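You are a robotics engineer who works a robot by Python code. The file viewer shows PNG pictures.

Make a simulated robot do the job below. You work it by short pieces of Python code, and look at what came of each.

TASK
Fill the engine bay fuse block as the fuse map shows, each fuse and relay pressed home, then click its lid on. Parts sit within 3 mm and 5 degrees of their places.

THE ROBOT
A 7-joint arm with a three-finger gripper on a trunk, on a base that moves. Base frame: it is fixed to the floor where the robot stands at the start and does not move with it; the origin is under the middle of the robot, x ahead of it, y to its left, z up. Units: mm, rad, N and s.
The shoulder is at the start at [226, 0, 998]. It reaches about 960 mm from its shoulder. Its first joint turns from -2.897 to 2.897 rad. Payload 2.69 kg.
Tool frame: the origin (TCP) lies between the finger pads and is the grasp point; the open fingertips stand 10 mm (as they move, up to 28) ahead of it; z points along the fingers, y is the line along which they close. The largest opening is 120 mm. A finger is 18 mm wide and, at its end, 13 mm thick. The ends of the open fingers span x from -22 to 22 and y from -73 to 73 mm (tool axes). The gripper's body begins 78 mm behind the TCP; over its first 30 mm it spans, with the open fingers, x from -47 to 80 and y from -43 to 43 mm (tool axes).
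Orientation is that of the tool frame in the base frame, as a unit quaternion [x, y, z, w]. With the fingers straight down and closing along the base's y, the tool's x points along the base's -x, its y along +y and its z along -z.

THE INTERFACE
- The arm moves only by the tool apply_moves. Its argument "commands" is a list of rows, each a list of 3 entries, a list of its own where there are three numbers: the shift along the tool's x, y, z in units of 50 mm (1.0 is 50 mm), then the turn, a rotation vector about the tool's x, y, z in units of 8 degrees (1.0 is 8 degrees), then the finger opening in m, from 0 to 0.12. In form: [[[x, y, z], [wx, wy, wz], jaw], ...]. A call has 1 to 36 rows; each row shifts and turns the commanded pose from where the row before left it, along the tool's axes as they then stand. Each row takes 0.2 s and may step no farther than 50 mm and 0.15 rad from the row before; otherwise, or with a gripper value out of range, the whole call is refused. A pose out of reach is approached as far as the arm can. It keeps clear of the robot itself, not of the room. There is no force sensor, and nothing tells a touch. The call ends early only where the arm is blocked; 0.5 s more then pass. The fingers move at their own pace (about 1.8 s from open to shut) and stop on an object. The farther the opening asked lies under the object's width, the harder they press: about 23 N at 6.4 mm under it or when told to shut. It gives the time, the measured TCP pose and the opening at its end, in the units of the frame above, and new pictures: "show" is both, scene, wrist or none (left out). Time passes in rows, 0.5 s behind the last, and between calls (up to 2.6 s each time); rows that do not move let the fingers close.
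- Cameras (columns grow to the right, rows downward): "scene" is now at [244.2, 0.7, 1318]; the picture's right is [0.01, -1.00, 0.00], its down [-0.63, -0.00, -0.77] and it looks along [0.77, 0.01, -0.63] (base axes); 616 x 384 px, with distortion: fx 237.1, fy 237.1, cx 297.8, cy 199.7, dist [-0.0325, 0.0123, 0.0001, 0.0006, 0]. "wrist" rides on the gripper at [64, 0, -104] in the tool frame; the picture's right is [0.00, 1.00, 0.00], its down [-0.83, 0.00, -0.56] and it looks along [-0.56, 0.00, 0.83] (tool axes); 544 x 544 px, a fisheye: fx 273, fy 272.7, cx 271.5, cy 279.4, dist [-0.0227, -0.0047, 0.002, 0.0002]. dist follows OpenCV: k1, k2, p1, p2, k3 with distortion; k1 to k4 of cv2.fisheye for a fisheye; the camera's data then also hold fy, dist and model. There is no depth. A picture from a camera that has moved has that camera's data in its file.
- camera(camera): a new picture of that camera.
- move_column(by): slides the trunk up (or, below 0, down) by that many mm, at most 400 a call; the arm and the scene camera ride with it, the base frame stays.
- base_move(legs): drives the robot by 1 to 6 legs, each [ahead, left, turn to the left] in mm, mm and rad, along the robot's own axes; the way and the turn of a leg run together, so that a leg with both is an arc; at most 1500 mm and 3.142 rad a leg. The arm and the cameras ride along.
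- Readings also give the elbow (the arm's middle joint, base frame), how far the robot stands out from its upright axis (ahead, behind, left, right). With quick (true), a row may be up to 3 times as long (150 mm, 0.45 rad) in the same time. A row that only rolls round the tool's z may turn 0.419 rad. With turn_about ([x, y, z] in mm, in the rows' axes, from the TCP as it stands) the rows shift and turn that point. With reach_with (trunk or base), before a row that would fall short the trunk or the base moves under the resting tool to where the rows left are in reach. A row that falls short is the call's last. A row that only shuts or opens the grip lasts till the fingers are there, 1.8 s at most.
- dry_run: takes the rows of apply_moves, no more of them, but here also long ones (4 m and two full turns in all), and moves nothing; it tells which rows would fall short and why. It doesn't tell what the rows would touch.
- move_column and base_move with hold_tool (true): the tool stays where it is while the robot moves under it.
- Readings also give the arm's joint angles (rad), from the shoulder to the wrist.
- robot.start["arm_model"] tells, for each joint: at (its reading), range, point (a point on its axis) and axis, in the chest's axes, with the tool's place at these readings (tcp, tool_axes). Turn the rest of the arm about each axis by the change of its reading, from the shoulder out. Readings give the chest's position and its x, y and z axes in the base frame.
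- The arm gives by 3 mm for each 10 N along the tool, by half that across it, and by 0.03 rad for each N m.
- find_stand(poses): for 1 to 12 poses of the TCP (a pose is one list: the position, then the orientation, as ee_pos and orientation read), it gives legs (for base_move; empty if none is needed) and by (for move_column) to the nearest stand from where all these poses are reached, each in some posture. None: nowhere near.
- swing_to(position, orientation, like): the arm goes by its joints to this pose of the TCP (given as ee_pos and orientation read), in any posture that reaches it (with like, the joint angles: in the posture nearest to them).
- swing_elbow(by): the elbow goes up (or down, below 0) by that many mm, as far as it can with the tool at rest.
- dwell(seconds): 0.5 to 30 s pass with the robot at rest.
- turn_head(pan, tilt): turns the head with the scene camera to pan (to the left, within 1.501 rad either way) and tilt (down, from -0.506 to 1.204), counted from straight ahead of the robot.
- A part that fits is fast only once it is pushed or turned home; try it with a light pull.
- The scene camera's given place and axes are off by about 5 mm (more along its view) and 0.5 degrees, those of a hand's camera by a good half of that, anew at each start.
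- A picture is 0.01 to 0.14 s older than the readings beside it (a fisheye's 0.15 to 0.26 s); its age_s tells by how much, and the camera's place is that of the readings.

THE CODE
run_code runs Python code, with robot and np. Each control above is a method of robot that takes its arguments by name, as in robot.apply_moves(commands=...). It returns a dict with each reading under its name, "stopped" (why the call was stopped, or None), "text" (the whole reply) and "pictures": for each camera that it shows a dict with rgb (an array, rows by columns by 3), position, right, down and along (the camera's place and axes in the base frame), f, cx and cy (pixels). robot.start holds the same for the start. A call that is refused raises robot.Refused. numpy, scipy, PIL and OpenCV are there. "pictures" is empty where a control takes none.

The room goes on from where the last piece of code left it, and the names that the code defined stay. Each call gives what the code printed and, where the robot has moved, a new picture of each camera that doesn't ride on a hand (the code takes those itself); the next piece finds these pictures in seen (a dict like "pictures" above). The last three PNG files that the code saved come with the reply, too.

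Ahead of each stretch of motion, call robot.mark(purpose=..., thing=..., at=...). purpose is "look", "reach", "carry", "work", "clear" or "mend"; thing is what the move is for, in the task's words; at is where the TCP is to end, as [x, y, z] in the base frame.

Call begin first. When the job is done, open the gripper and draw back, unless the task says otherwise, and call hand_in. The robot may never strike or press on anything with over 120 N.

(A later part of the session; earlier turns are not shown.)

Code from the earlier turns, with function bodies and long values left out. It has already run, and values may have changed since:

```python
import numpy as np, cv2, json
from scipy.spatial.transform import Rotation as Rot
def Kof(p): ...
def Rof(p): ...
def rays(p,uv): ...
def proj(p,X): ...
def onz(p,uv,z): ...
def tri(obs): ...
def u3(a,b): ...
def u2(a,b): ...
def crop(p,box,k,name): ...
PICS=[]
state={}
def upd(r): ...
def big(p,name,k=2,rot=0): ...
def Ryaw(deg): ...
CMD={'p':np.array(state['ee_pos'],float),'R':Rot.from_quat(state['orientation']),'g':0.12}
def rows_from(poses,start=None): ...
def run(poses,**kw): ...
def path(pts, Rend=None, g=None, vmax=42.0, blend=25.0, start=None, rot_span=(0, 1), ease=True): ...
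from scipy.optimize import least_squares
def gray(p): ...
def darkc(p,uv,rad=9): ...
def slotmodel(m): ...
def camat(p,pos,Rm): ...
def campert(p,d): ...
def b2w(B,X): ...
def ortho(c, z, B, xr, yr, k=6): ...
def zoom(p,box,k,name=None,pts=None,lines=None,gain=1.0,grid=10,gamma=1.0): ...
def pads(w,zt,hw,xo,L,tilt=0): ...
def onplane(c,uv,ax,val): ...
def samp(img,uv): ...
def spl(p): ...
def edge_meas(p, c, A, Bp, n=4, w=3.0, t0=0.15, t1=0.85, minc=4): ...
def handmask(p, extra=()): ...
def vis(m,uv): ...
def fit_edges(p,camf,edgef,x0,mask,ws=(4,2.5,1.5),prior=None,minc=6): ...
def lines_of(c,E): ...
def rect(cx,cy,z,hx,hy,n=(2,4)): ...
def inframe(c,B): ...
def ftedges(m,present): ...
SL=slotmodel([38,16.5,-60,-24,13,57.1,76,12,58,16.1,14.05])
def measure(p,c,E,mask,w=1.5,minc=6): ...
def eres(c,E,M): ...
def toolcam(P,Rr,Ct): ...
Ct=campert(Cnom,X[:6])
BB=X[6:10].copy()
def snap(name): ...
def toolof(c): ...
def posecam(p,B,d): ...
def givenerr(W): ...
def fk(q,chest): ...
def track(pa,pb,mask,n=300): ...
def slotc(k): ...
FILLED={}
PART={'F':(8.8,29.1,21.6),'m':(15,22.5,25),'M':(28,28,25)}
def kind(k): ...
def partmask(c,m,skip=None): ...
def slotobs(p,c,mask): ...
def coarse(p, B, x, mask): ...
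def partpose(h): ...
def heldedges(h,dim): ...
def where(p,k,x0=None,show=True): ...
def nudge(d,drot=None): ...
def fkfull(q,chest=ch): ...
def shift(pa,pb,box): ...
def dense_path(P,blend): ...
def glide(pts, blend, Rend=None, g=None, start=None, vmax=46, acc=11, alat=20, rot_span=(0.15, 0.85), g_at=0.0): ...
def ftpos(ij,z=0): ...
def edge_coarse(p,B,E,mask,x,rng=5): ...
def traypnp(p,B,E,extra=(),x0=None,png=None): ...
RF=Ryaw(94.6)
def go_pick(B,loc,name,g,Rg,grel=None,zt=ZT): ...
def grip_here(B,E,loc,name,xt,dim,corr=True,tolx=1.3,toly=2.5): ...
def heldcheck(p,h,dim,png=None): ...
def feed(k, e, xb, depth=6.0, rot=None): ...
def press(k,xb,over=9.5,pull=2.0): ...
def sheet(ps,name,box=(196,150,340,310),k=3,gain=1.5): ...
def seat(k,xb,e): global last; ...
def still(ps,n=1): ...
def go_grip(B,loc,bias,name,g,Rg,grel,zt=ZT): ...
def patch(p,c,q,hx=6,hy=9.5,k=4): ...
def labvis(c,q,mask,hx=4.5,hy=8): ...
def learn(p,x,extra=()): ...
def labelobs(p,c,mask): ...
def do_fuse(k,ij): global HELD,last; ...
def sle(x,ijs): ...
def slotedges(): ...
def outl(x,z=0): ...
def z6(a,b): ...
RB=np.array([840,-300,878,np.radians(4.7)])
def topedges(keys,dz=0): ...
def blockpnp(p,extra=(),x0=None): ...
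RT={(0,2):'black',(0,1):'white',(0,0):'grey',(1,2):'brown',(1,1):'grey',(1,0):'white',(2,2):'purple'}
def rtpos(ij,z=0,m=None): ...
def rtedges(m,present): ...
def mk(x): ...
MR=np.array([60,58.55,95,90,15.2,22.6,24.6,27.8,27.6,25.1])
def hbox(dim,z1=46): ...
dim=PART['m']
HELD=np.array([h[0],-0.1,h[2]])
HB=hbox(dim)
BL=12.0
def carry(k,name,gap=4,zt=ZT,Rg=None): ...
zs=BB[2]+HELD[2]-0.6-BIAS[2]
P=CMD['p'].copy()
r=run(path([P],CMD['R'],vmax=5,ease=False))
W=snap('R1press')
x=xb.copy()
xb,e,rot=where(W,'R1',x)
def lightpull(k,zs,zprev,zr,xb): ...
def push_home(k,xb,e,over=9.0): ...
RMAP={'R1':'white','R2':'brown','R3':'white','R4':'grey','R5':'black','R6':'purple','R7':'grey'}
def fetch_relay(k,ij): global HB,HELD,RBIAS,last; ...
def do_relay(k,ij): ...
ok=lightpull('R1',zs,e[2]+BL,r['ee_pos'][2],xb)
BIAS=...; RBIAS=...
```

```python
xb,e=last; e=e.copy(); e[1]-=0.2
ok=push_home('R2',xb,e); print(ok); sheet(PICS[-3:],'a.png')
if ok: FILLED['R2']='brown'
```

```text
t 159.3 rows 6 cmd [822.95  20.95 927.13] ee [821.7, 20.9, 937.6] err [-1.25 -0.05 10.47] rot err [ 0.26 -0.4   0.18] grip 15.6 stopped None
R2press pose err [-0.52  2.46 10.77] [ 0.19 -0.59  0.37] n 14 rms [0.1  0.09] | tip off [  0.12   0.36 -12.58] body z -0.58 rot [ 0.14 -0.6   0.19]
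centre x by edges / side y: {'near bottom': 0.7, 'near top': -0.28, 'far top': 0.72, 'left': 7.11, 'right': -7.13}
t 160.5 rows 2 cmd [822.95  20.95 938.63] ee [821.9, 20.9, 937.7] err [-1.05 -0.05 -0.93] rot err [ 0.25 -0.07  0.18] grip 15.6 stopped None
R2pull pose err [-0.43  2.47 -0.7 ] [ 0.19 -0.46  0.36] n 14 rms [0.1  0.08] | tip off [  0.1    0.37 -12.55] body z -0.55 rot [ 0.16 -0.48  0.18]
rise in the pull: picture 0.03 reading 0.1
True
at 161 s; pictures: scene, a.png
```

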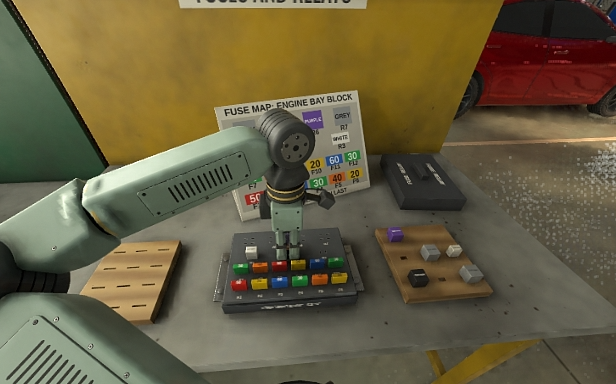

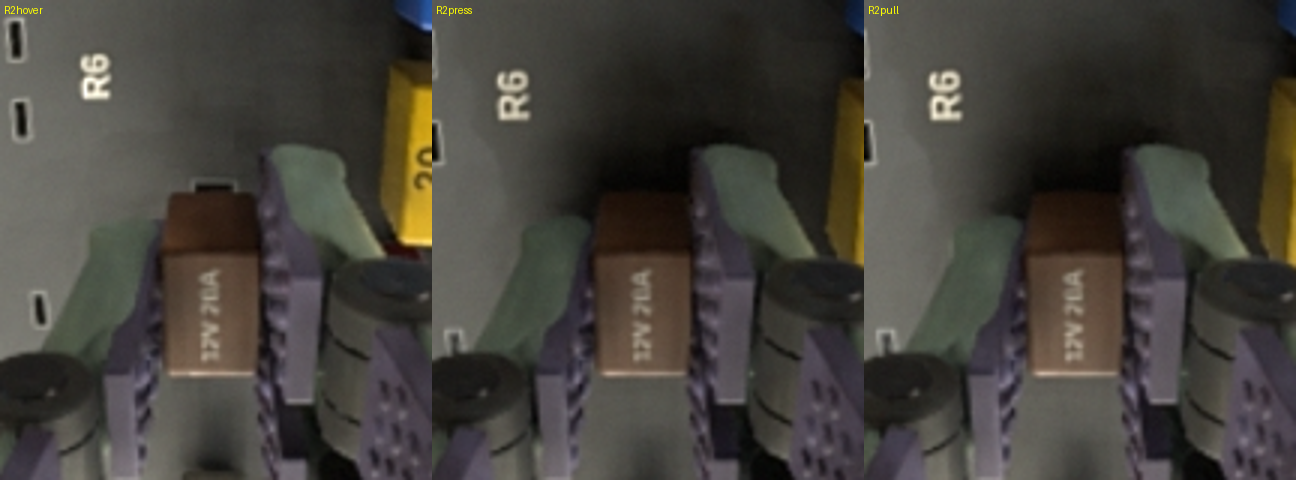

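```python
import inspect
RPRI=np.radians([0.1,-0.35,0.27])
def blockpnp(p,extra=(),x0=None):
    hm=handmask(p,extra); x=np.zeros(6) if x0 is None else x0.copy(); x[3:]=RPRI
    if len(FILLED)<15: x=coarse(p,BB,x,partmask(posecam(p,BB,x),hm))
    for it,wd in enumerate((4,3,2,1.5)):
        c=posecam(p,BB,x); m=partmask(c,hm); Xs,Us=slotobs(p,c,m); Xl,Ul=labelobs(p,c,m)
        X3=np.r_[Xs.reshape(-1,3),Xl]; UV=np.r_[Us.reshape(-1,2),Ul]; w=np.r_[np.full(len(Xs),.6),np.full(len(Xl),1.2)][:,None]
        C=c['position']; ks=[k for k in FILLED if np.hypot(*(slotc(k)-C)[:2])<1.1*C[2]]
        E=topedges(ks)+[((84,-120,0),(84,120,0),16)]+([((-80,-123.6,0),(80,-123.6,0),12)] if C[1]<-128 else [])
        M=measure(p,c,E,hm,w=wd,minc=5)
        def res(x):
            c=posecam(p,BB,x)
            return np.r_[((proj(c,X3)-UV)*w).ravel(),0.35*eres(c,E,M) if len(M[0]) else [],(x[3:]-RPRI)/0.004*.15]
        f=least_squares(res,x,loss='soft_l1',f_scale=.2,x_scale='jac'); x=f.x
    return x,proj(posecam(p,BB,x),X3)-UV,X3,UV
def traypnp(p,B,E,extra=(),x0=None,png=None):
    x0=x0.copy(); x0[3:]=RPRI; m=handmask(p,extra); x=edge_coarse(p,B,E,m,x0,3)
    x,rr,UV,I=fit_edges(p,lambda x:posecam(p,B,x),lambda x:E,x,m,ws=(3,2,1.5),prior=lambda x:(x[3:]-RPRI)/0.004*.3,minc=4)
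    c=posecam(p,B,x); P,Rr=toolof(c)
    print(p['name'],'pose err',x[:3],np.degrees(x[3:]),'n',len(rr),'med',round(np.median(np.abs(rr)),2),'tool',P)
    if png: zoom(p,(60,40,490,400),3,png,pts=UV,lines=lines_of(c,E),grid=0,gain=1.3)
    return x,P,Rr
def fetch_relay(k,ij):
    global HELD,HB,last,RBIAS
    assert RT[ij]==RMAP[k]; nm=RMAP[k]+' relay'; dim=PART[kind(k)]
    go_grip(RB,rtpos(ij,34),RBIAS,nm+' for '+k,(dim[0]+14)/1000,RF,(state['grip_width']+7)/1000,zt=994); del RT[ij]
    W=snap('grip'+k); x,Pt,Rt=traypnp(W,RB,rtedges(MR,RT),hbox(dim,37),np.r_[RBIAS,0,0,0],png='t.png')
    h=Rt.inv().apply(rtpos(ij)-Pt); print('held by tray',h); h0=heldcheck(W,h,dim)
    if abs(state['grip_width']-dim[0]-0.4)>1.5 or abs(h[0])>3 or not 31<h[2]<37: print('STOP grip'); return False
    HELD=np.array([h[0],-0.15,h[2]]); HB=hbox(dim); RBIAS=(RBIAS+x[:3])/2
    carry(k,nm,zt=994); W=snap(k+'hover'); hc=heldcheck(W,HELD,dim); xb,e,rot=where(W,k,np.r_[BIAS,0,0,0]); learn(W,xb,HB)
    e[1]-=0.37; last=(xb,e)
    good=sum(abs(hc.get(n,99)-HELD[0]-o)<0.8 for n,o in(('near bottom',.15),('near top',-1.0),('far top',.25)))
    if good<2 or e[2]<1 or max(abs(e[0]),abs(e[1]))>1.8: print('STOP held'); sheet(PICS[-2:],'a.png'); return False
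    BIAS[:]=(BIAS+xb[:3])/2
    return True
RF=Rot.from_rotvec(np.radians([-0.1,0.35,-0.1]))*Ryaw(94.6); BIAS[:]=[-0.5,2.3,1.9]
print(do_relay('R3',(1,0)))
```

```text
t 161.5 rows 1 cmd [822.95  20.95 938.63] ee [821.1, 20.0, 941.1] err [-1.85 -0.95  2.47] rot err [-0.24 -0.09  0.18] grip 22.8 stopped None
t 166.4 rows 18 cmd [ 841.18 -357.23  910.24] ee [838.7, -356.6, 911.7] err [-2.48  0.63  1.46] rot err [-0.16  0.04 -0.29] grip 15.5 stopped None
gripR3 pose err [-2.18 -0.19  1.45] [ 0.9  -0.75 -0.1 ] n 38 med 0.13 tool [ -2.5  -58.85  33.68]
held by tray [ 0.14 -2.23 33.7 ]
centre x by edges / side y: {'near bottom': -0.18, 'near top': -1.05, 'far top': 0.1, 'left': 7.52, 'right': -7.55}
t 169.7 rows 15 cmd [829.96 -55.27 951.76] ee [828.9, -55.4, 952.0] err [-1.06 -0.13  0.24] rot err [-0.08  0.13 -0.2 ] grip 15.5 stopped None
centre x by edges / side y: {'near bottom': 1.4, 'near top': -1.0, 'far top': 0.21, 'left': 7.52, 'right': -7.47}
R3hover pose err [-0.73  1.78  2.13] [-0.1  -0.29 -0.08] n 5 rms [0.16 0.04] | tip off [-0.13 -0.61  4.23] body z 16.23 rot [-0.19  0.08 -0.37]
t 171.6 rows 6 cmd [830.   -54.28 925.93] ee [829.2, -54.6, 938.3] err [-0.8  -0.32 12.37] rot err [-0.15 -0.28 -0.2 ] grip 15.5 stopped None
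R3press pose err [-0.88  1.01 11.76] [-0.11 -0.44 -0.02] n 4 rms [0.04 0.19] | tip off [ -0.1   -0.4  -11.98] body z 0.02 rot [-0.21 -0.07 -0.3 ]
centre x by edges / side y: {'near bottom': -0.42, 'near top': -0.99, 'far top': -0.19, 'left': 7.27, 'right': -7.77}
t 172.8 rows 2 cmd [830.   -54.28 937.43] ee [829.4, -54.7, 938.3] err [-0.6  -0.42  0.87] rot err [-0.16  0.05 -0.2 ] grip 15.5 stopped None
R3pull pose err [-0.71  0.97  0.29] [-0.19 -0.18  0.1 ] n 4 rms [0.04 0.11] | tip off [ -0.14  -0.5  -11.95] body z 0.05 rot [-0.27  0.19 -0.18]
rise in the pull: picture 0.03 reading 0.0
True
at 173 s; pictures: scene, t.png, a.png
```

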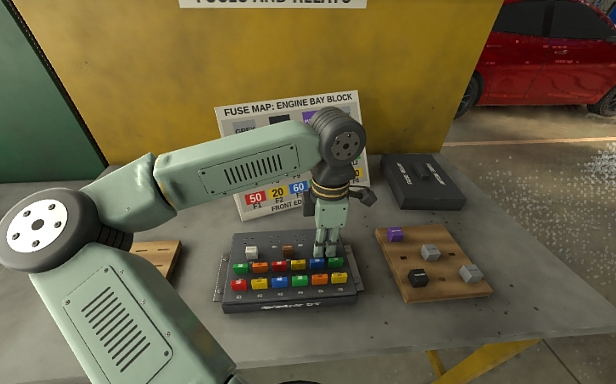

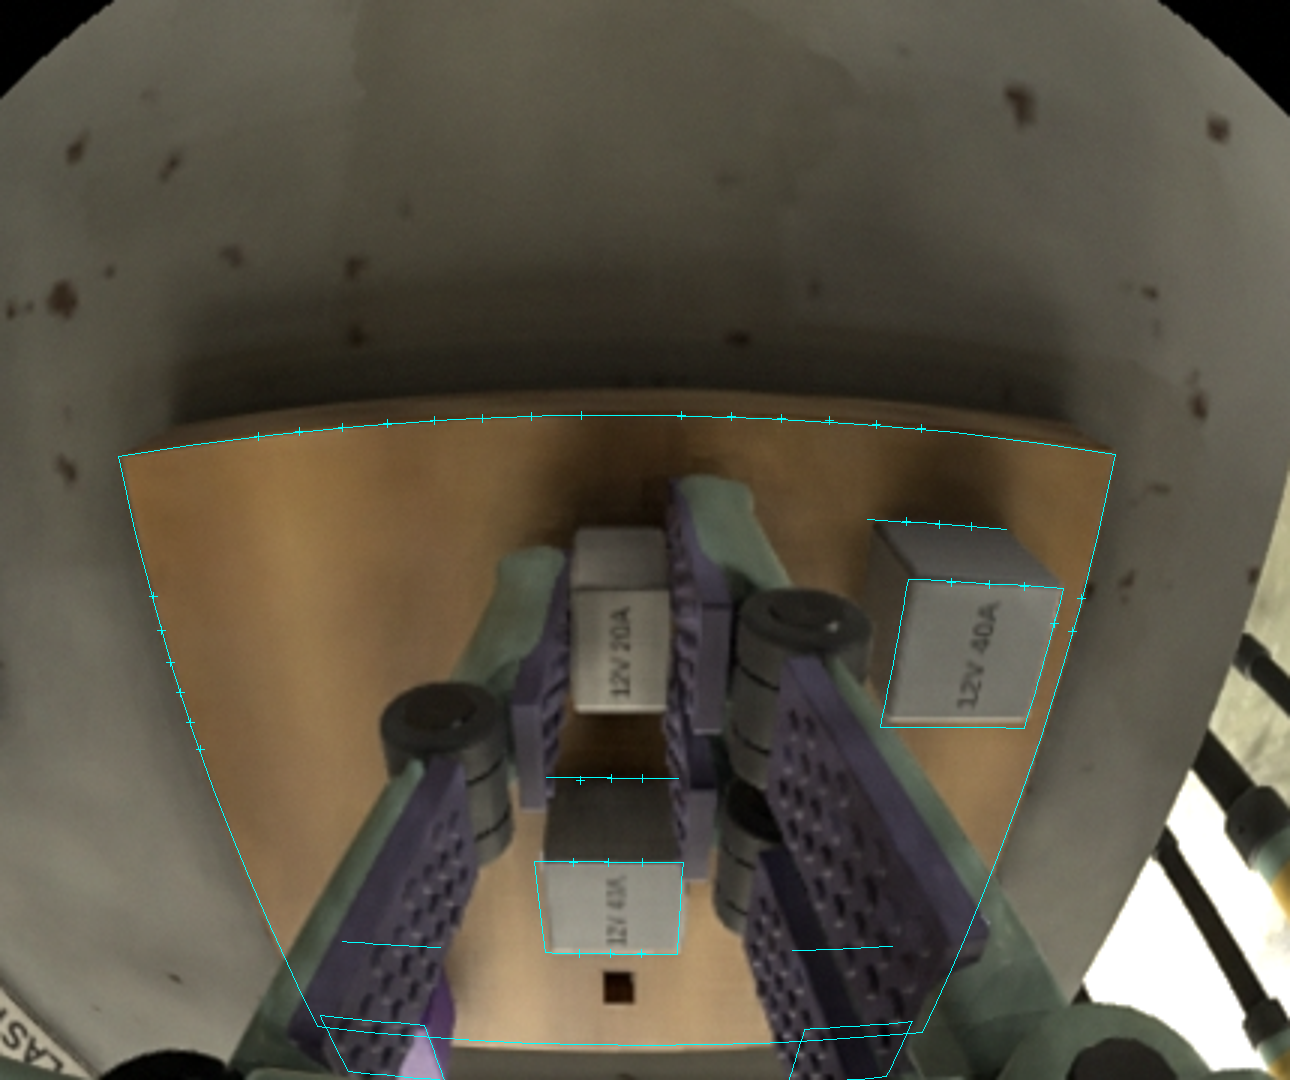

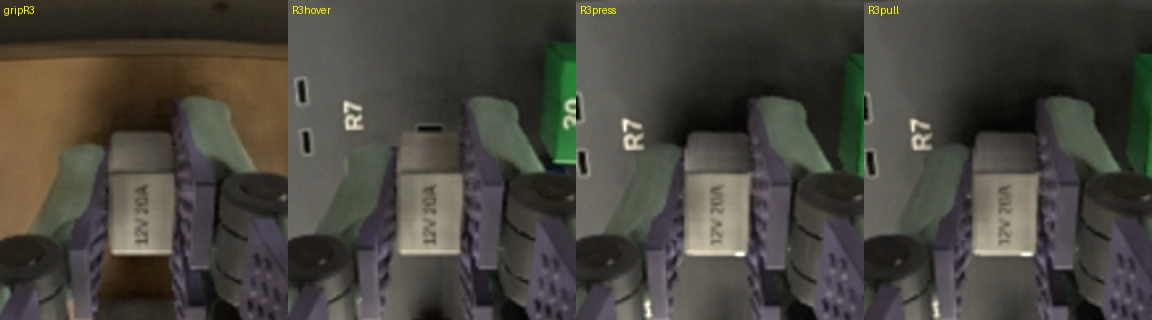

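```python
byname={p['name']:p for p in PICS}
Wq=byname['gripR2']; cq=posecam(Wq,RB,np.r_[-0.02,0.52,2.03,np.radians([0.3,-0.26,0.26])])
pk,rr,_,_=fit_edges(Wq,lambda x:cq,lambda x:rect(-60+x[2],x[3],0,x[0],x[1],(2,3)),[4,7.5,0,0],None,ws=(4,2,1.5),minc=3); print(pk,np.median(np.abs(rr)))
RT0={(0,2):'black',(0,1):'white',(0,0):'grey',(1,2):'brown',(1,1):'grey',(1,0):'white',(2,2):'purple'}
POCK={'m':pk[:2].copy()}
def rtedges(m,present):
    E=[]
    for ij,col in RT0.items():
        small=col in('white','brown'); T,L,H=m[4:7] if small else m[7:10]; cx,cy,_=rtpos(ij,0,m)
        if ij in present:
            E+=rect(cx,cy,H,T/2,L/2,(3,4)); E.append(((cx-T/2,cy-L/2,0),(cx+T/2,cy-L/2,0),3))
        elif ('m' if small else 'M') in POCK: E+=rect(cx,cy,0,*POCK['m' if small else 'M'],(2,3))
    return E+rect(0,0,0,m[2],m[3],(16,16))
RPRI=np.radians([0.0,-0.3,0.1]); RBIAS=np.array([-0.8,0.0,1.6]); BIAS[:]=[-0.4,2.1,2.1]
ok=fetch_relay('R4',(0,0)); print(ok,last); zoom(PICS[-1],(190,150,345,320),6,'a.png',gain=1.6,lines=lines_of(Ct,heldedges(np.r_[HELD,0,0,0],PART['M'])))
```

```text
[ 4.07  7.    0.   -0.3 ] 0.018297451807254048
t 173.4 rows 1 cmd [830.   -54.28 937.43] ee [828.7, -55.2, 940.5] err [-1.3  -0.92  3.07] rot err [-0.24 -0.04 -0.2 ] grip 22.8 stopped None
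t 177.5 rows 16 cmd [ 782.47 -361.84  910.4 ] ee [780.2, -362.0, 912.4] err [-2.27 -0.16  2.  ] rot err [-0.24 -0.04 -0.2 ] grip 28.0 stopped None
gripR4 pose err [-1.01 -0.2   1.25] [-0.04 -0.02  0.03] n 49 med 0.08 tool [-60.22 -58.73  33.65]
held by tray [-0.25 -0.42 33.65]
centre x by edges / side y: {'near bottom': -0.46, 'near top': -1.32, 'far top': 0.21, 'left': 13.51, 'right': -13.08}
t 181.6 rows 19 cmd [860.25 110.65 951.51] ee [859.4, 110.8, 952.8] err [-0.85  0.15  1.29] rot err [-0.24 -0.04 -0.2 ] grip 28.0 stopped None
centre x by edges / side y: {'near bottom': 1.05, 'near top': -1.34, 'far top': 0.18, 'left': 13.55, 'right': -13.58}
R4hover pose err [-0.25  2.46  0.99] [-0.3   0.72  0.16] n 10 rms [0.09 0.23] | tip off [-0.49  0.15  2.89] body z 14.89 rot [-0.31  1.1  -0.12]
True (array([-0.25,  2.46,  0.99, -0.01,  0.01,  0.  ]), array([-0.49, -0.22,  2.89]))
at 182 s; pictures: scene, t.png, a.png
```

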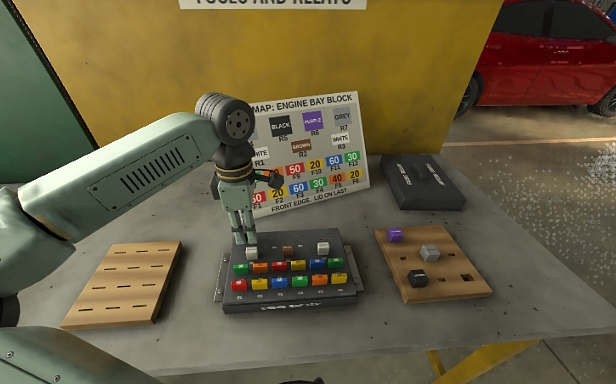

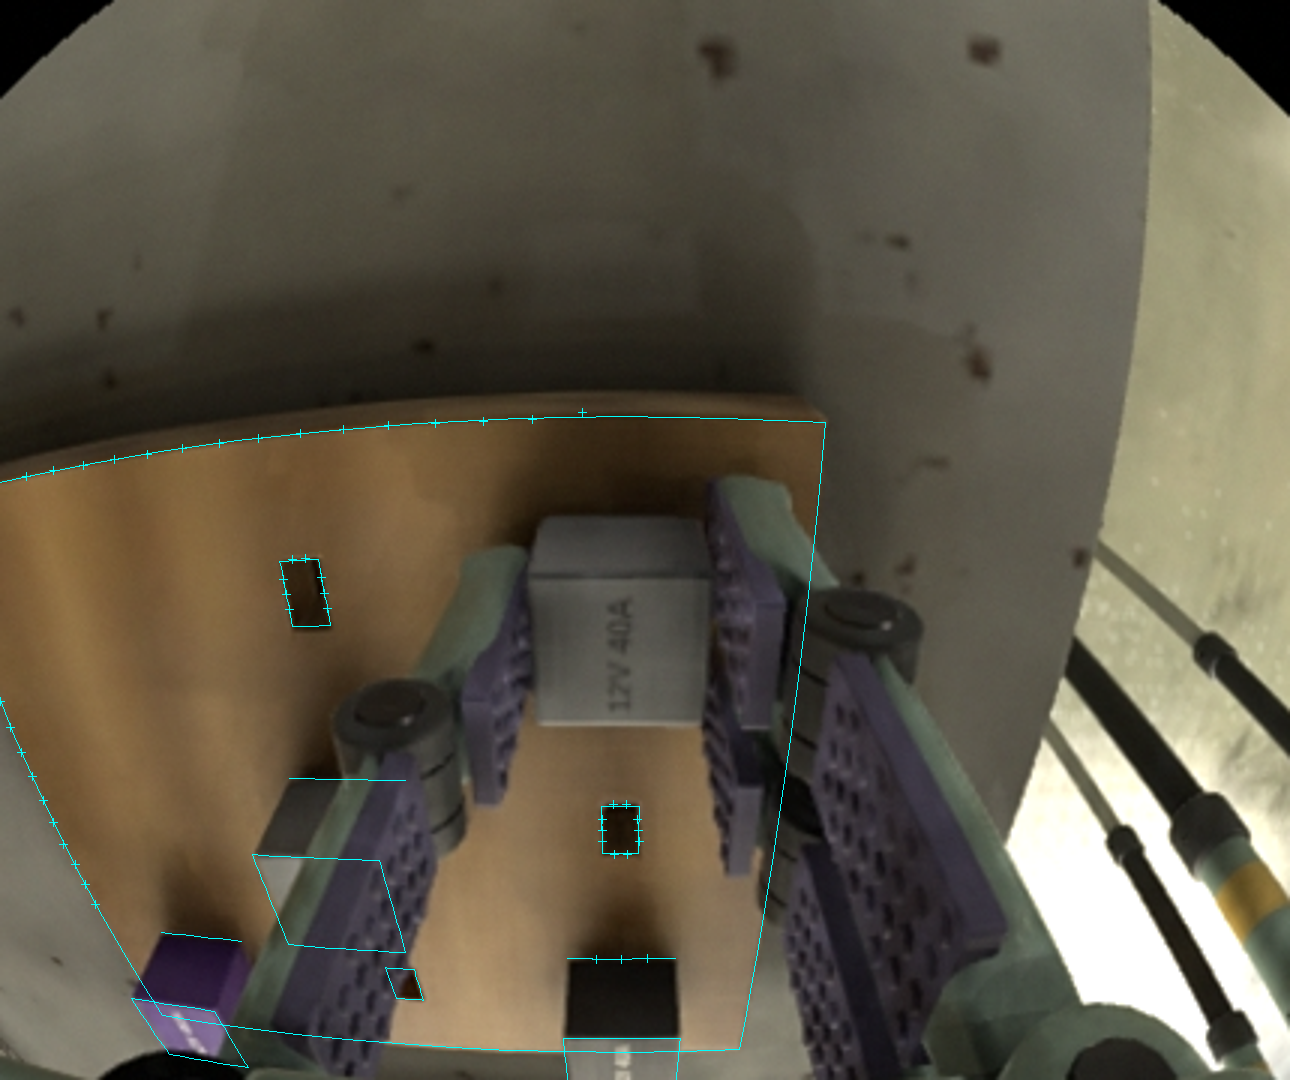

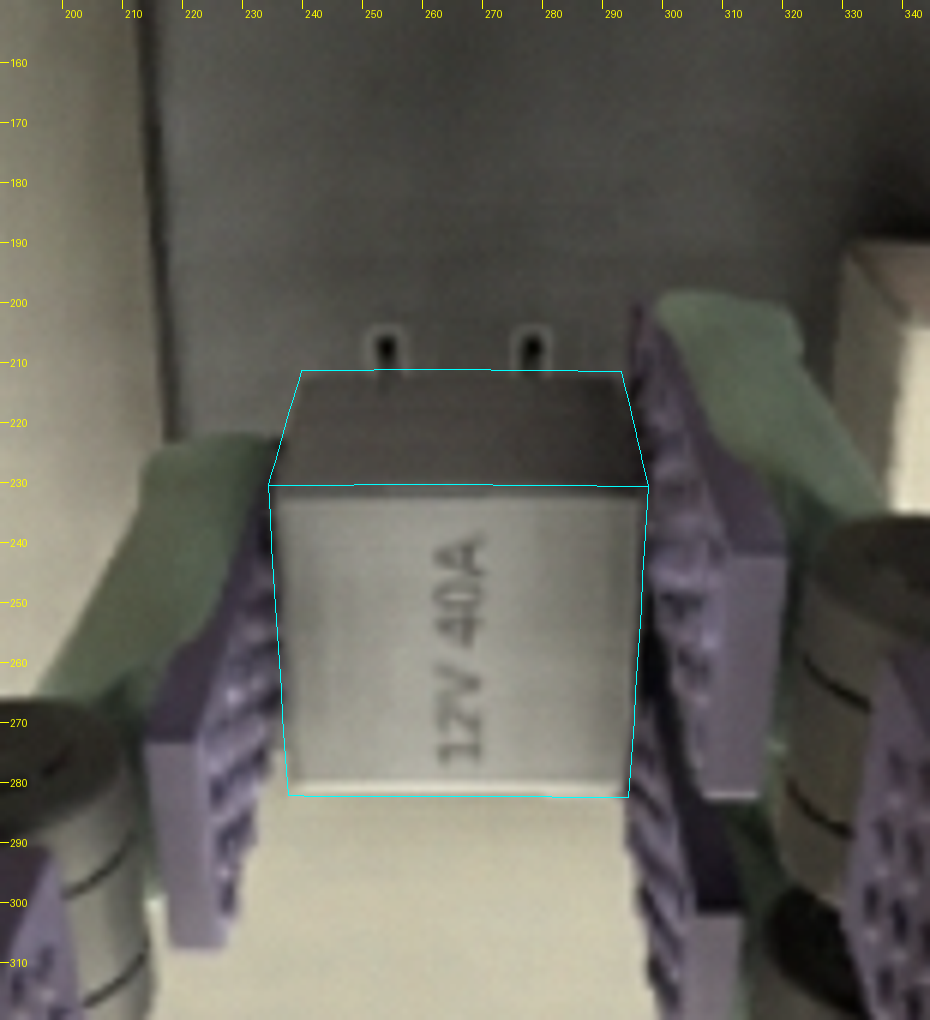

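```python
def blockpnp(p,extra=(),x0=None):
    hm=handmask(p,extra); x=np.zeros(6) if x0 is None else x0.copy(); x[3:]=RPRI
    for it,wd in enumerate((4,3,2,1.5)):
        c=posecam(p,BB,x); m=partmask(c,hm); Xs,Us=slotobs(p,c,m); Xl,Ul=labelobs(p,c,m)
        X3=np.r_[Xs.reshape(-1,3),Xl]; UV=np.r_[Us.reshape(-1,2),Ul]; w=np.r_[np.full(len(Xs),.6),np.full(len(Xl),1.2)][:,None]
        C=c['position']; ks=[k for k in FILLED if np.hypot(*(slotc(k)-C)[:2])<1.25*C[2]]
        E=topedges(ks)+([((84,-120,0),(84,120,0),16)] if C[0]<25 else [])+([((-80,-123.6,0),(80,-123.6,0),12)] if C[1]<-128 else [])
        M=measure(p,c,E,hm,w=wd,minc=5)
        def res(x):
            c=posecam(p,BB,x)
            return np.r_[((proj(c,X3)-UV)*w).ravel(),0.35*eres(c,E,M) if len(M[0]) else [],(x[3:]-RPRI)/0.004*.15]
        f=least_squares(res,x,loss='soft_l1',f_scale=.2,x_scale='jac'); x=f.x
    return x,proj(posecam(p,BB,x),X3)-UV,X3,UV
W=PICS[-1]; xb,e,rot=where(W,'R4',np.r_[BIAS,0,0,0]); c=posecam(W,BB,xb)
def slotlines(c,k):
    hx,hy=(0.95,3.6) if kind(k)=='M' else (3.6,.95)
    return lines_of(c,sum([rect(q[0],q[1],0,hx,hy) for q in SL[k]],[]))
zoom(W,(170,20,480,300),4,'a.png',gain=1.6,lines=lines_of(c,topedges(FILLED)+rect(0,0,0,84,124))+slotlines(c,'R4')+slotlines(c,'R5'))
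print(onz(c,[(254,205.6),(278.3,205.6)],0)-slotc('R4'))
```

```text
R4hover pose err [-0.36  2.34  1.64] [-0.15  0.41  0.12] n 10 rms [0.06 0.16] | tip off [-0.34  0.13  3.55] body z 15.55 rot [-0.19  0.77 -0.16]
[[  6.93 -11.66   0.  ]
 [ -7.04 -11.6    0.  ]]
at 182 s; pictures: a.png
```

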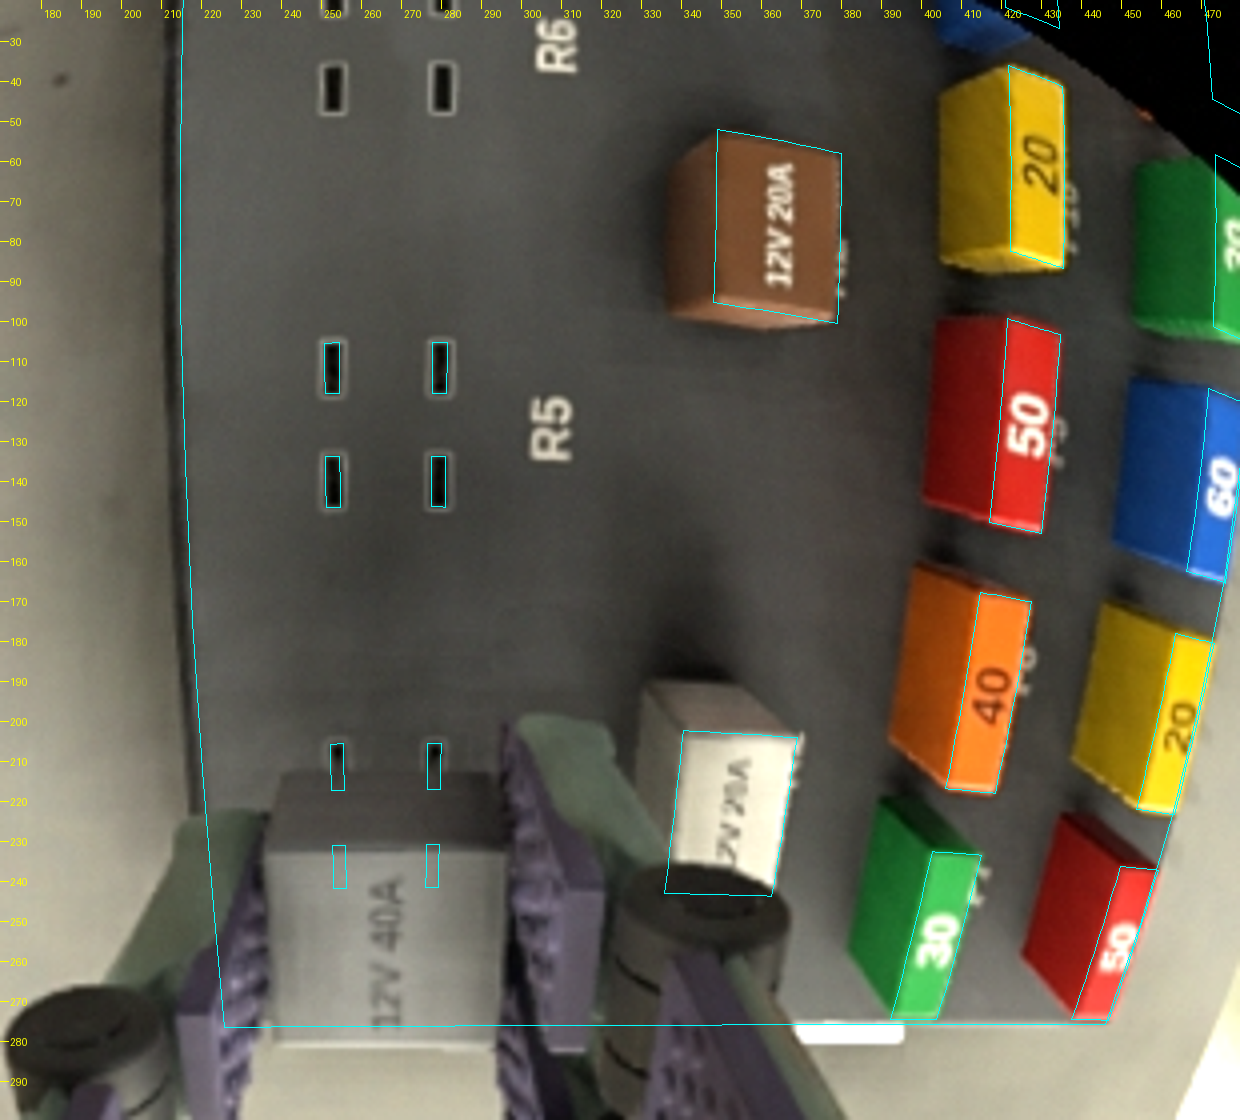

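```python
e=np.array([-0.35,0.0,3.7]); ok=push_home('R4',xb,e,over=9.5); print(ok); sheet(PICS[-3:],'a.png')
if ok: FILLED['R4']='grey'
```

```text
t 183.5 rows 6 cmd [860.6  110.68 925.71] ee [858.8, 110.0, 937.2] err [-1.8  -0.68 11.49] rot err [-0.23 -0.2  -0.04] grip 28.0 stopped None
R4press pose err [-0.81  1.65 11.66] [ 0.13 -0.01  0.27] n 8 rms [0.09 0.17] | tip off [ -0.15  -0.33 -12.24] body z -0.24 rot [ 0.05  0.33 -0.02]
centre x by edges / side y: {'near bottom': -0.53, 'near top': -1.32, 'far top': -0.06, 'left': 13.41, 'right': -13.37}
t 184.6 rows 2 cmd [860.6  110.68 937.71] ee [859.0, 110.1, 937.2] err [-1.6  -0.58 -0.51] rot err [-0.23 -0.2  -0.04] grip 28.0 stopped None
R4pull pose err [-0.81  1.69 -0.42] [0.05 0.03 0.28] n 8 rms [0.08 0.18] | tip off [ -0.19  -0.35 -12.32] body z -0.32 rot [-0.02  0.38 -0.  ]
rise in the pull: picture -0.09 reading 0.1
True
at 185 s; pictures: scene, a.png
```

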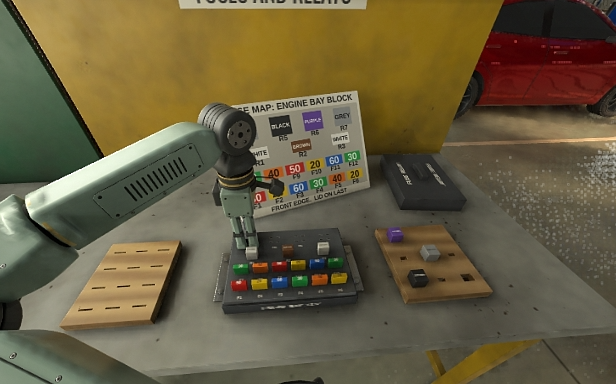

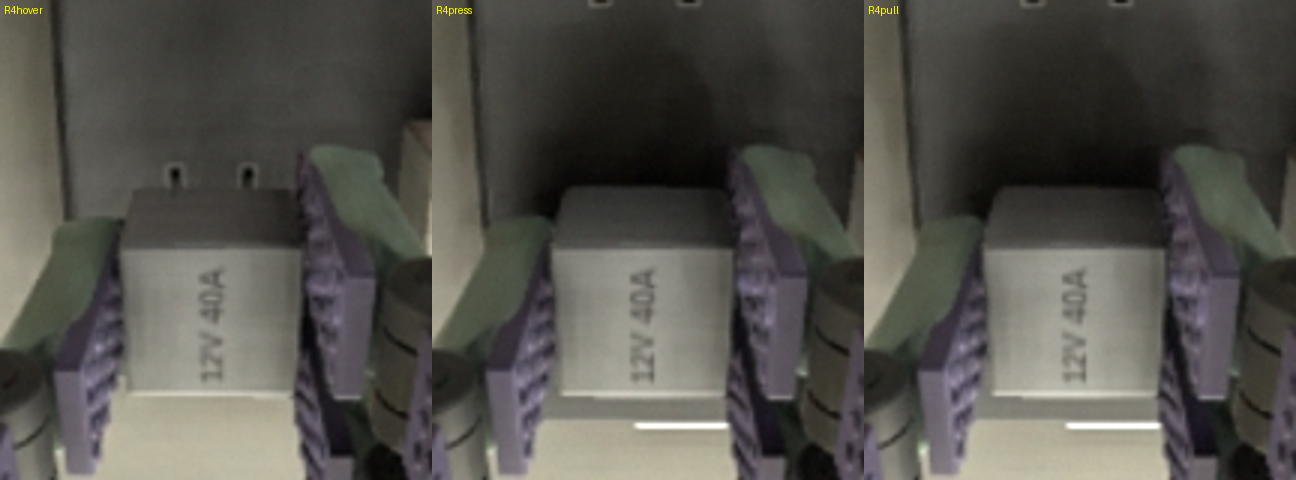

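```python
FILLED['R4']='grey'
def fetch_relay(k,ij):
    global HELD,HB,last,RBIAS
    assert RT[ij]==RMAP[k]; nm=RMAP[k]+' relay'; dim=PART[kind(k)]
    go_grip(RB,rtpos(ij,34),RBIAS,nm+' for '+k,(dim[0]+14)/1000,RF,(state['grip_width']+7)/1000,zt=994); del RT[ij]
    W=snap('grip'+k); x,Pt,Rt=traypnp(W,RB,rtedges(MR,RT),hbox(dim,37),np.r_[RBIAS,0,0,0],png='t.png')
    h=Rt.inv().apply(rtpos(ij)-Pt); print('held by tray',h); h0=heldcheck(W,h,dim)
    if abs(state['grip_width']-dim[0]-0.4)>1.5 or abs(h[0])>3 or not 31<h[2]<37: print('STOP grip'); return False
    HELD=np.array([h[0],0.0,h[2]]); HB=hbox(dim); RBIAS=(RBIAS+x[:3])/2
    carry(k,nm,zt=994); W=snap(k+'hover'); hc=heldcheck(W,HELD,dim); xb,e,rot=where(W,k,np.r_[BIAS,0,0,0]); learn(W,xb,HB)
    c=[HELD[0]-0.2]+[d[n]+o for d in(h0,hc) for n,o in(('near bottom',-.1),('near top',.72),('far top',-.6)) if n in d]; xm=np.median(c); print('x estimates',np.array(c))
    e[1]-=xm-HELD[0]; last=(xb,e)
    if sum(abs(np.array(c)-xm)<0.6)<4 or e[2]<1 or max(abs(e[0]),abs(e[1]))>1.8: print('STOP held'); sheet(PICS[-2:],'a.png'); return False
    BIAS[:]=(BIAS+xb[:3])/2
    return True
def do_relay(k,ij):
    n0=len(PICS)
    if not fetch_relay(k,ij): return False
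    ok=push_home(k,*last,over=9.5); sheet(PICS[n0:],'a.png',k=2)
    if ok: FILLED[k]=RMAP[k]
    return ok
RPRI=np.radians([0.0,-0.05,0.15]); BIAS[:]=[-0.5,2.0,1.9]
print(do_relay('R5',(0,2)))
```

```text
t 185.2 rows 1 cmd [860.6  110.68 937.71] ee [859.1, 111.0, 940.1] err [-1.5   0.32  2.39] rot err [-0.23 -0.2  -0.04] grip 35.3 stopped None
t 189.3 rows 17 cmd [ 772.98 -245.03  910.57] ee [770.2, -245.3, 913.6] err [-2.78 -0.27  3.03] rot err [-0.15 -0.12 -0.04] grip 27.8 stopped None
gripR5 pose err [-1.29  0.67  2.44] [ 0.05 -0.    0.06] n 82 med 0.26 tool [-60.32  59.34  35.01]
held by tray [ 0.78 -0.54 35.01]
centre x by edges / side y: {'near bottom': 0.23, 'near top': 0.01, 'far top': 1.91, 'left': 13.85, 'right': -14.28}
t 192.8 rows 15 cmd [865.26  53.98 953.07] ee [863.7, 54.3, 955.2] err [-1.56  0.32  2.13] rot err [-0.15 -0.12 -0.04] grip 27.8 stopped None
centre x by edges / side y: {'near bottom': 0.65, 'near top': 0.0, 'far top': 0.92, 'left': 13.74, 'right': -14.08}
R5hover pose err [-0.63  1.34  2.34] [0.05 0.02 0.28] n 10 rms [0.09 0.34] | tip off [-0.27 -0.62  4.44] body z 16.44 rot [-0.03  0.38 -0.  ]
x estimates [0.58 0.13 0.73 1.31 0.55 0.72 0.32]
t 194.7 rows 6 cmd [865.5   54.43 926.52] ee [862.0, 54.3, 937.9] err [-3.5  -0.13 11.38] rot err [-0.06 -0.36  0.12] grip 27.8 stopped None
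R5press pose err [-1.07  1.33 11.63] [ 0.25 -0.19  0.41] n 8 rms [0.12 0.28] | tip off [ -0.25  -0.02 -12.81] body z -0.81 rot [0.16 0.14 0.13]
centre x by edges / side y: {'near bottom': 0.69, 'near top': -0.07, 'far top': 0.92, 'left': 13.81, 'right': -13.23}
t 195.9 rows 2 cmd [865.5   54.43 938.52] ee [862.2, 54.2, 937.9] err [-3.3  -0.23 -0.62] rot err [ 0.01 -0.11  0.12] grip 27.8 stopped None
R5pull pose err [-0.92  1.41 -0.41] [0.18 0.01 0.39] n 8 rms [0.11 0.28] | tip off [ -0.26  -0.   -12.86] body z -0.86 rot [0.11 0.35 0.11]
rise in the pull: picture -0.04 reading 0.0
True
at 196 s; pictures: scene, t.png, a.png
```

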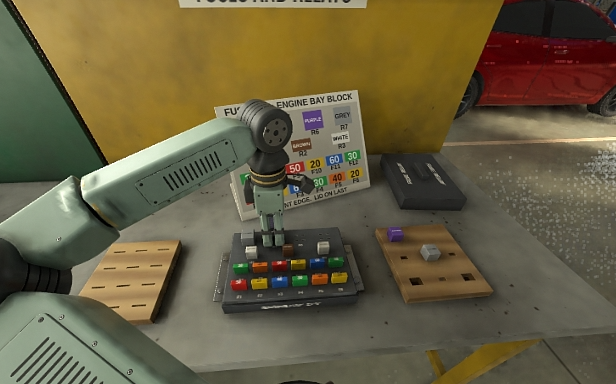

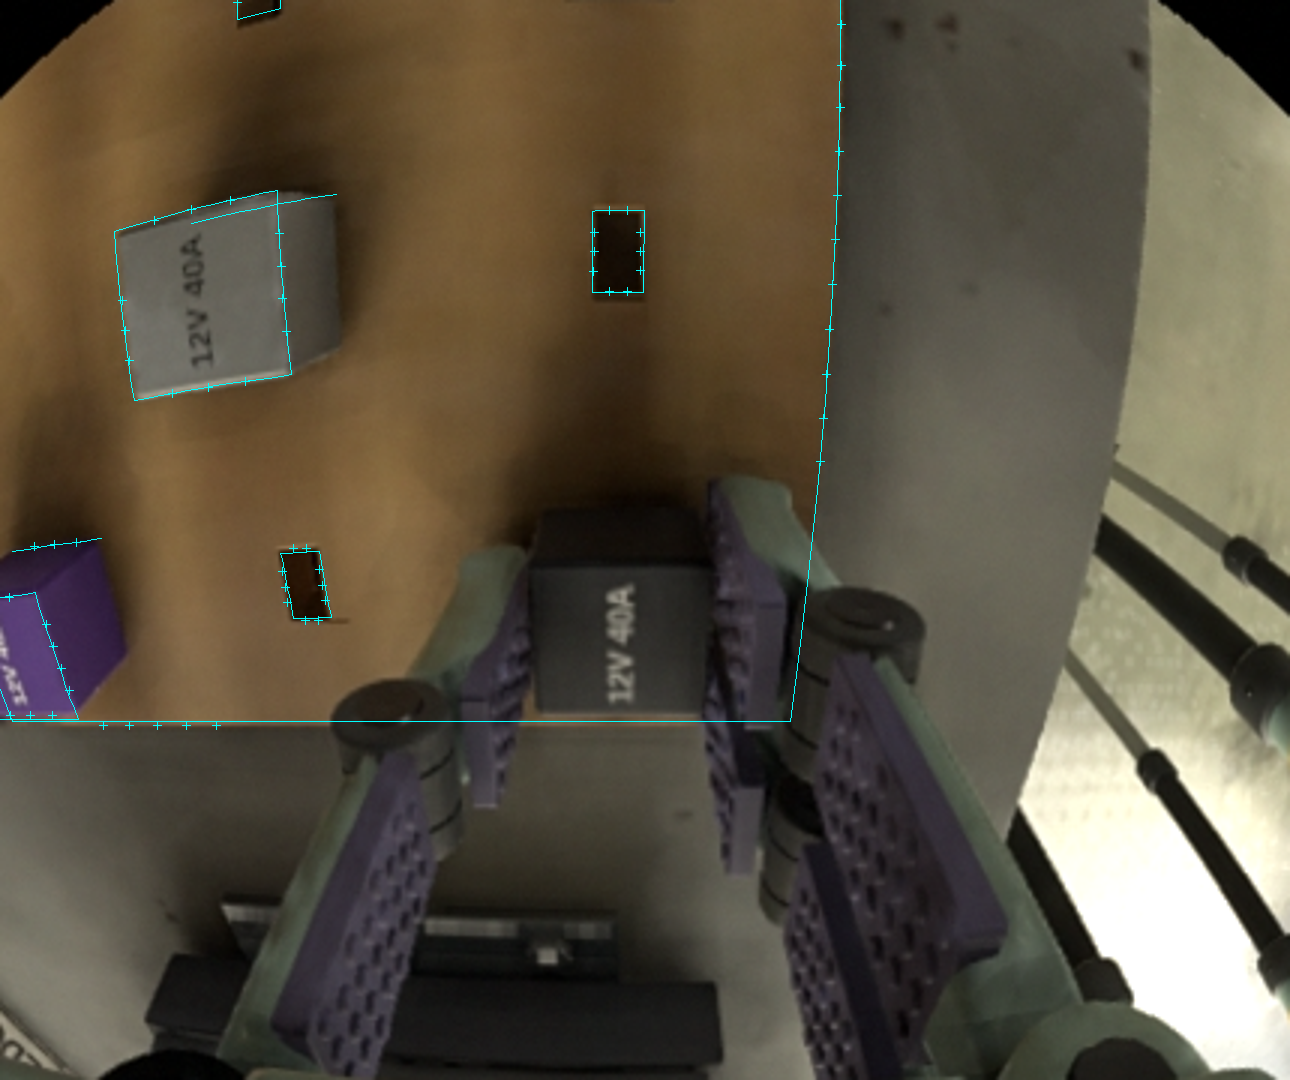

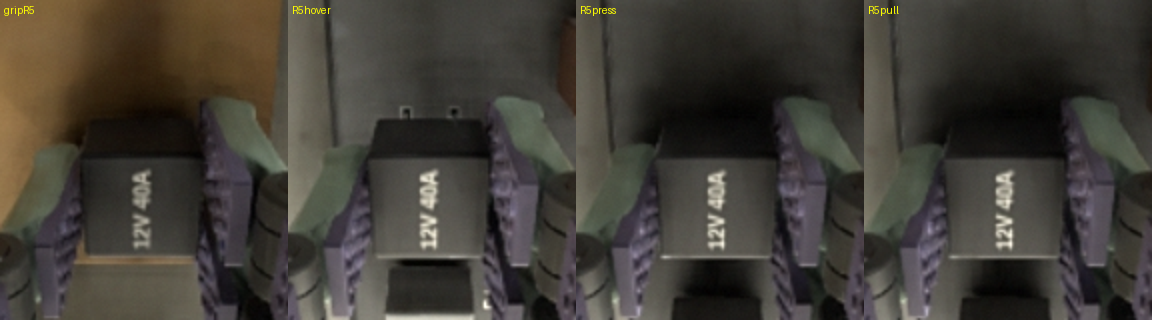

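```python
Wq=[p for p in PICS if p['name']=='gripR5'][0]; cq=posecam(Wq,RB,np.r_[-1.29,0.67,2.44,np.radians([0.05,0,0.06])])
try:
    uv=proj(cq,rtpos((0,0))); print(uv)
except Exception as ex: print(ex)
BIAS[:]=[-0.8,1.5,2.1]; RBIAS=np.array([-1.2,0.5,2.2])
print(do_relay('R6',(2,2))); big([p for p in PICS if p['name']=='gripR6'][0],'w.png')
```

```text
[[266.44  17.45]]
t 196.5 rows 1 cmd [865.5   54.43 938.52] ee [864.5, 53.0, 941.3] err [-1.   -1.43  2.78] rot err [ 0.09 -0.03 -0.37] grip 35.2 stopped None
t 200.6 rows 16 cmd [ 892.87 -235.8   909.8 ] ee [889.8, -236.1, 912.1] err [-3.07 -0.3   2.3 ] rot err [-0.08 -0.03 -0.29] grip 28.2 stopped None
gripR6 pose err [-1.3  -0.17  2.78] [ 0.52 -0.21 -0.24] n 59 med 0.15 tool [59.84 57.89 34.58]
held by tray [-0.4  -0.22 34.58]
centre x by edges / side y: {'near bottom': -0.33, 'near top': -1.24, 'far top': -0.57, 'left': 13.6, 'right': -13.25}
t 203.7 rows 13 cmd [870.49  -4.49 952.44] ee [870.2, -5.7, 954.8] err [-0.29 -1.21  2.36] rot err [-0.08 -0.03 -0.45] grip 28.2 stopped None
centre x by edges / side y: {'near bottom': -0.49, 'near top': -1.18, 'far top': -0.38, 'left': 13.53, 'right': -13.28}
R6hover pose err [-0.28  0.87  2.26] [ 0.07 -0.    0.  ] n 5 rms [0.05 0.15] | tip off [ 0.39 -0.63  4.16] body z 16.16 rot [ 0.    0.35 -0.28]
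x estimates [-0.6  -0.43 -0.52 -1.17 -0.59 -0.46 -0.98]
t 205.5 rows 6 cmd [870.06  -4.08 926.18] ee [868.9, -4.8, 937.7] err [-1.16 -0.72 11.52] rot err [-0.14 -0.44  0.12] grip 28.0 stopped None
R6press pose err [-0.92  1.54 11.28] [ 0.13 -0.38  0.4 ] n 5 rms [0.17 0.16] | tip off [ -0.27   0.56 -13.08] body z -1.08 rot [ 0.03 -0.04  0.12]
centre x by edges / side y: {'near bottom': -0.45, 'near top': -1.15, 'far top': -0.35, 'left': 13.51, 'right': -13.41}
t 206.6 rows 2 cmd [870.06  -4.08 938.18] ee [869.1, -4.8, 937.7] err [-0.96 -0.72 -0.48] rot err [-0.07 -0.19  0.12] grip 28.0 stopped None
R6pull pose err [-1.04  1.72 -0.86] [-0.05 -0.34  0.53] n 5 rms [0.17 0.18] | tip off [ -0.42   0.6  -13.22] body z -1.22 rot [-0.15  0.02  0.25]
rise in the pull: picture -0.13 reading 0.0
True
at 207 s; pictures: scene, t.png, a.png, w.png
```

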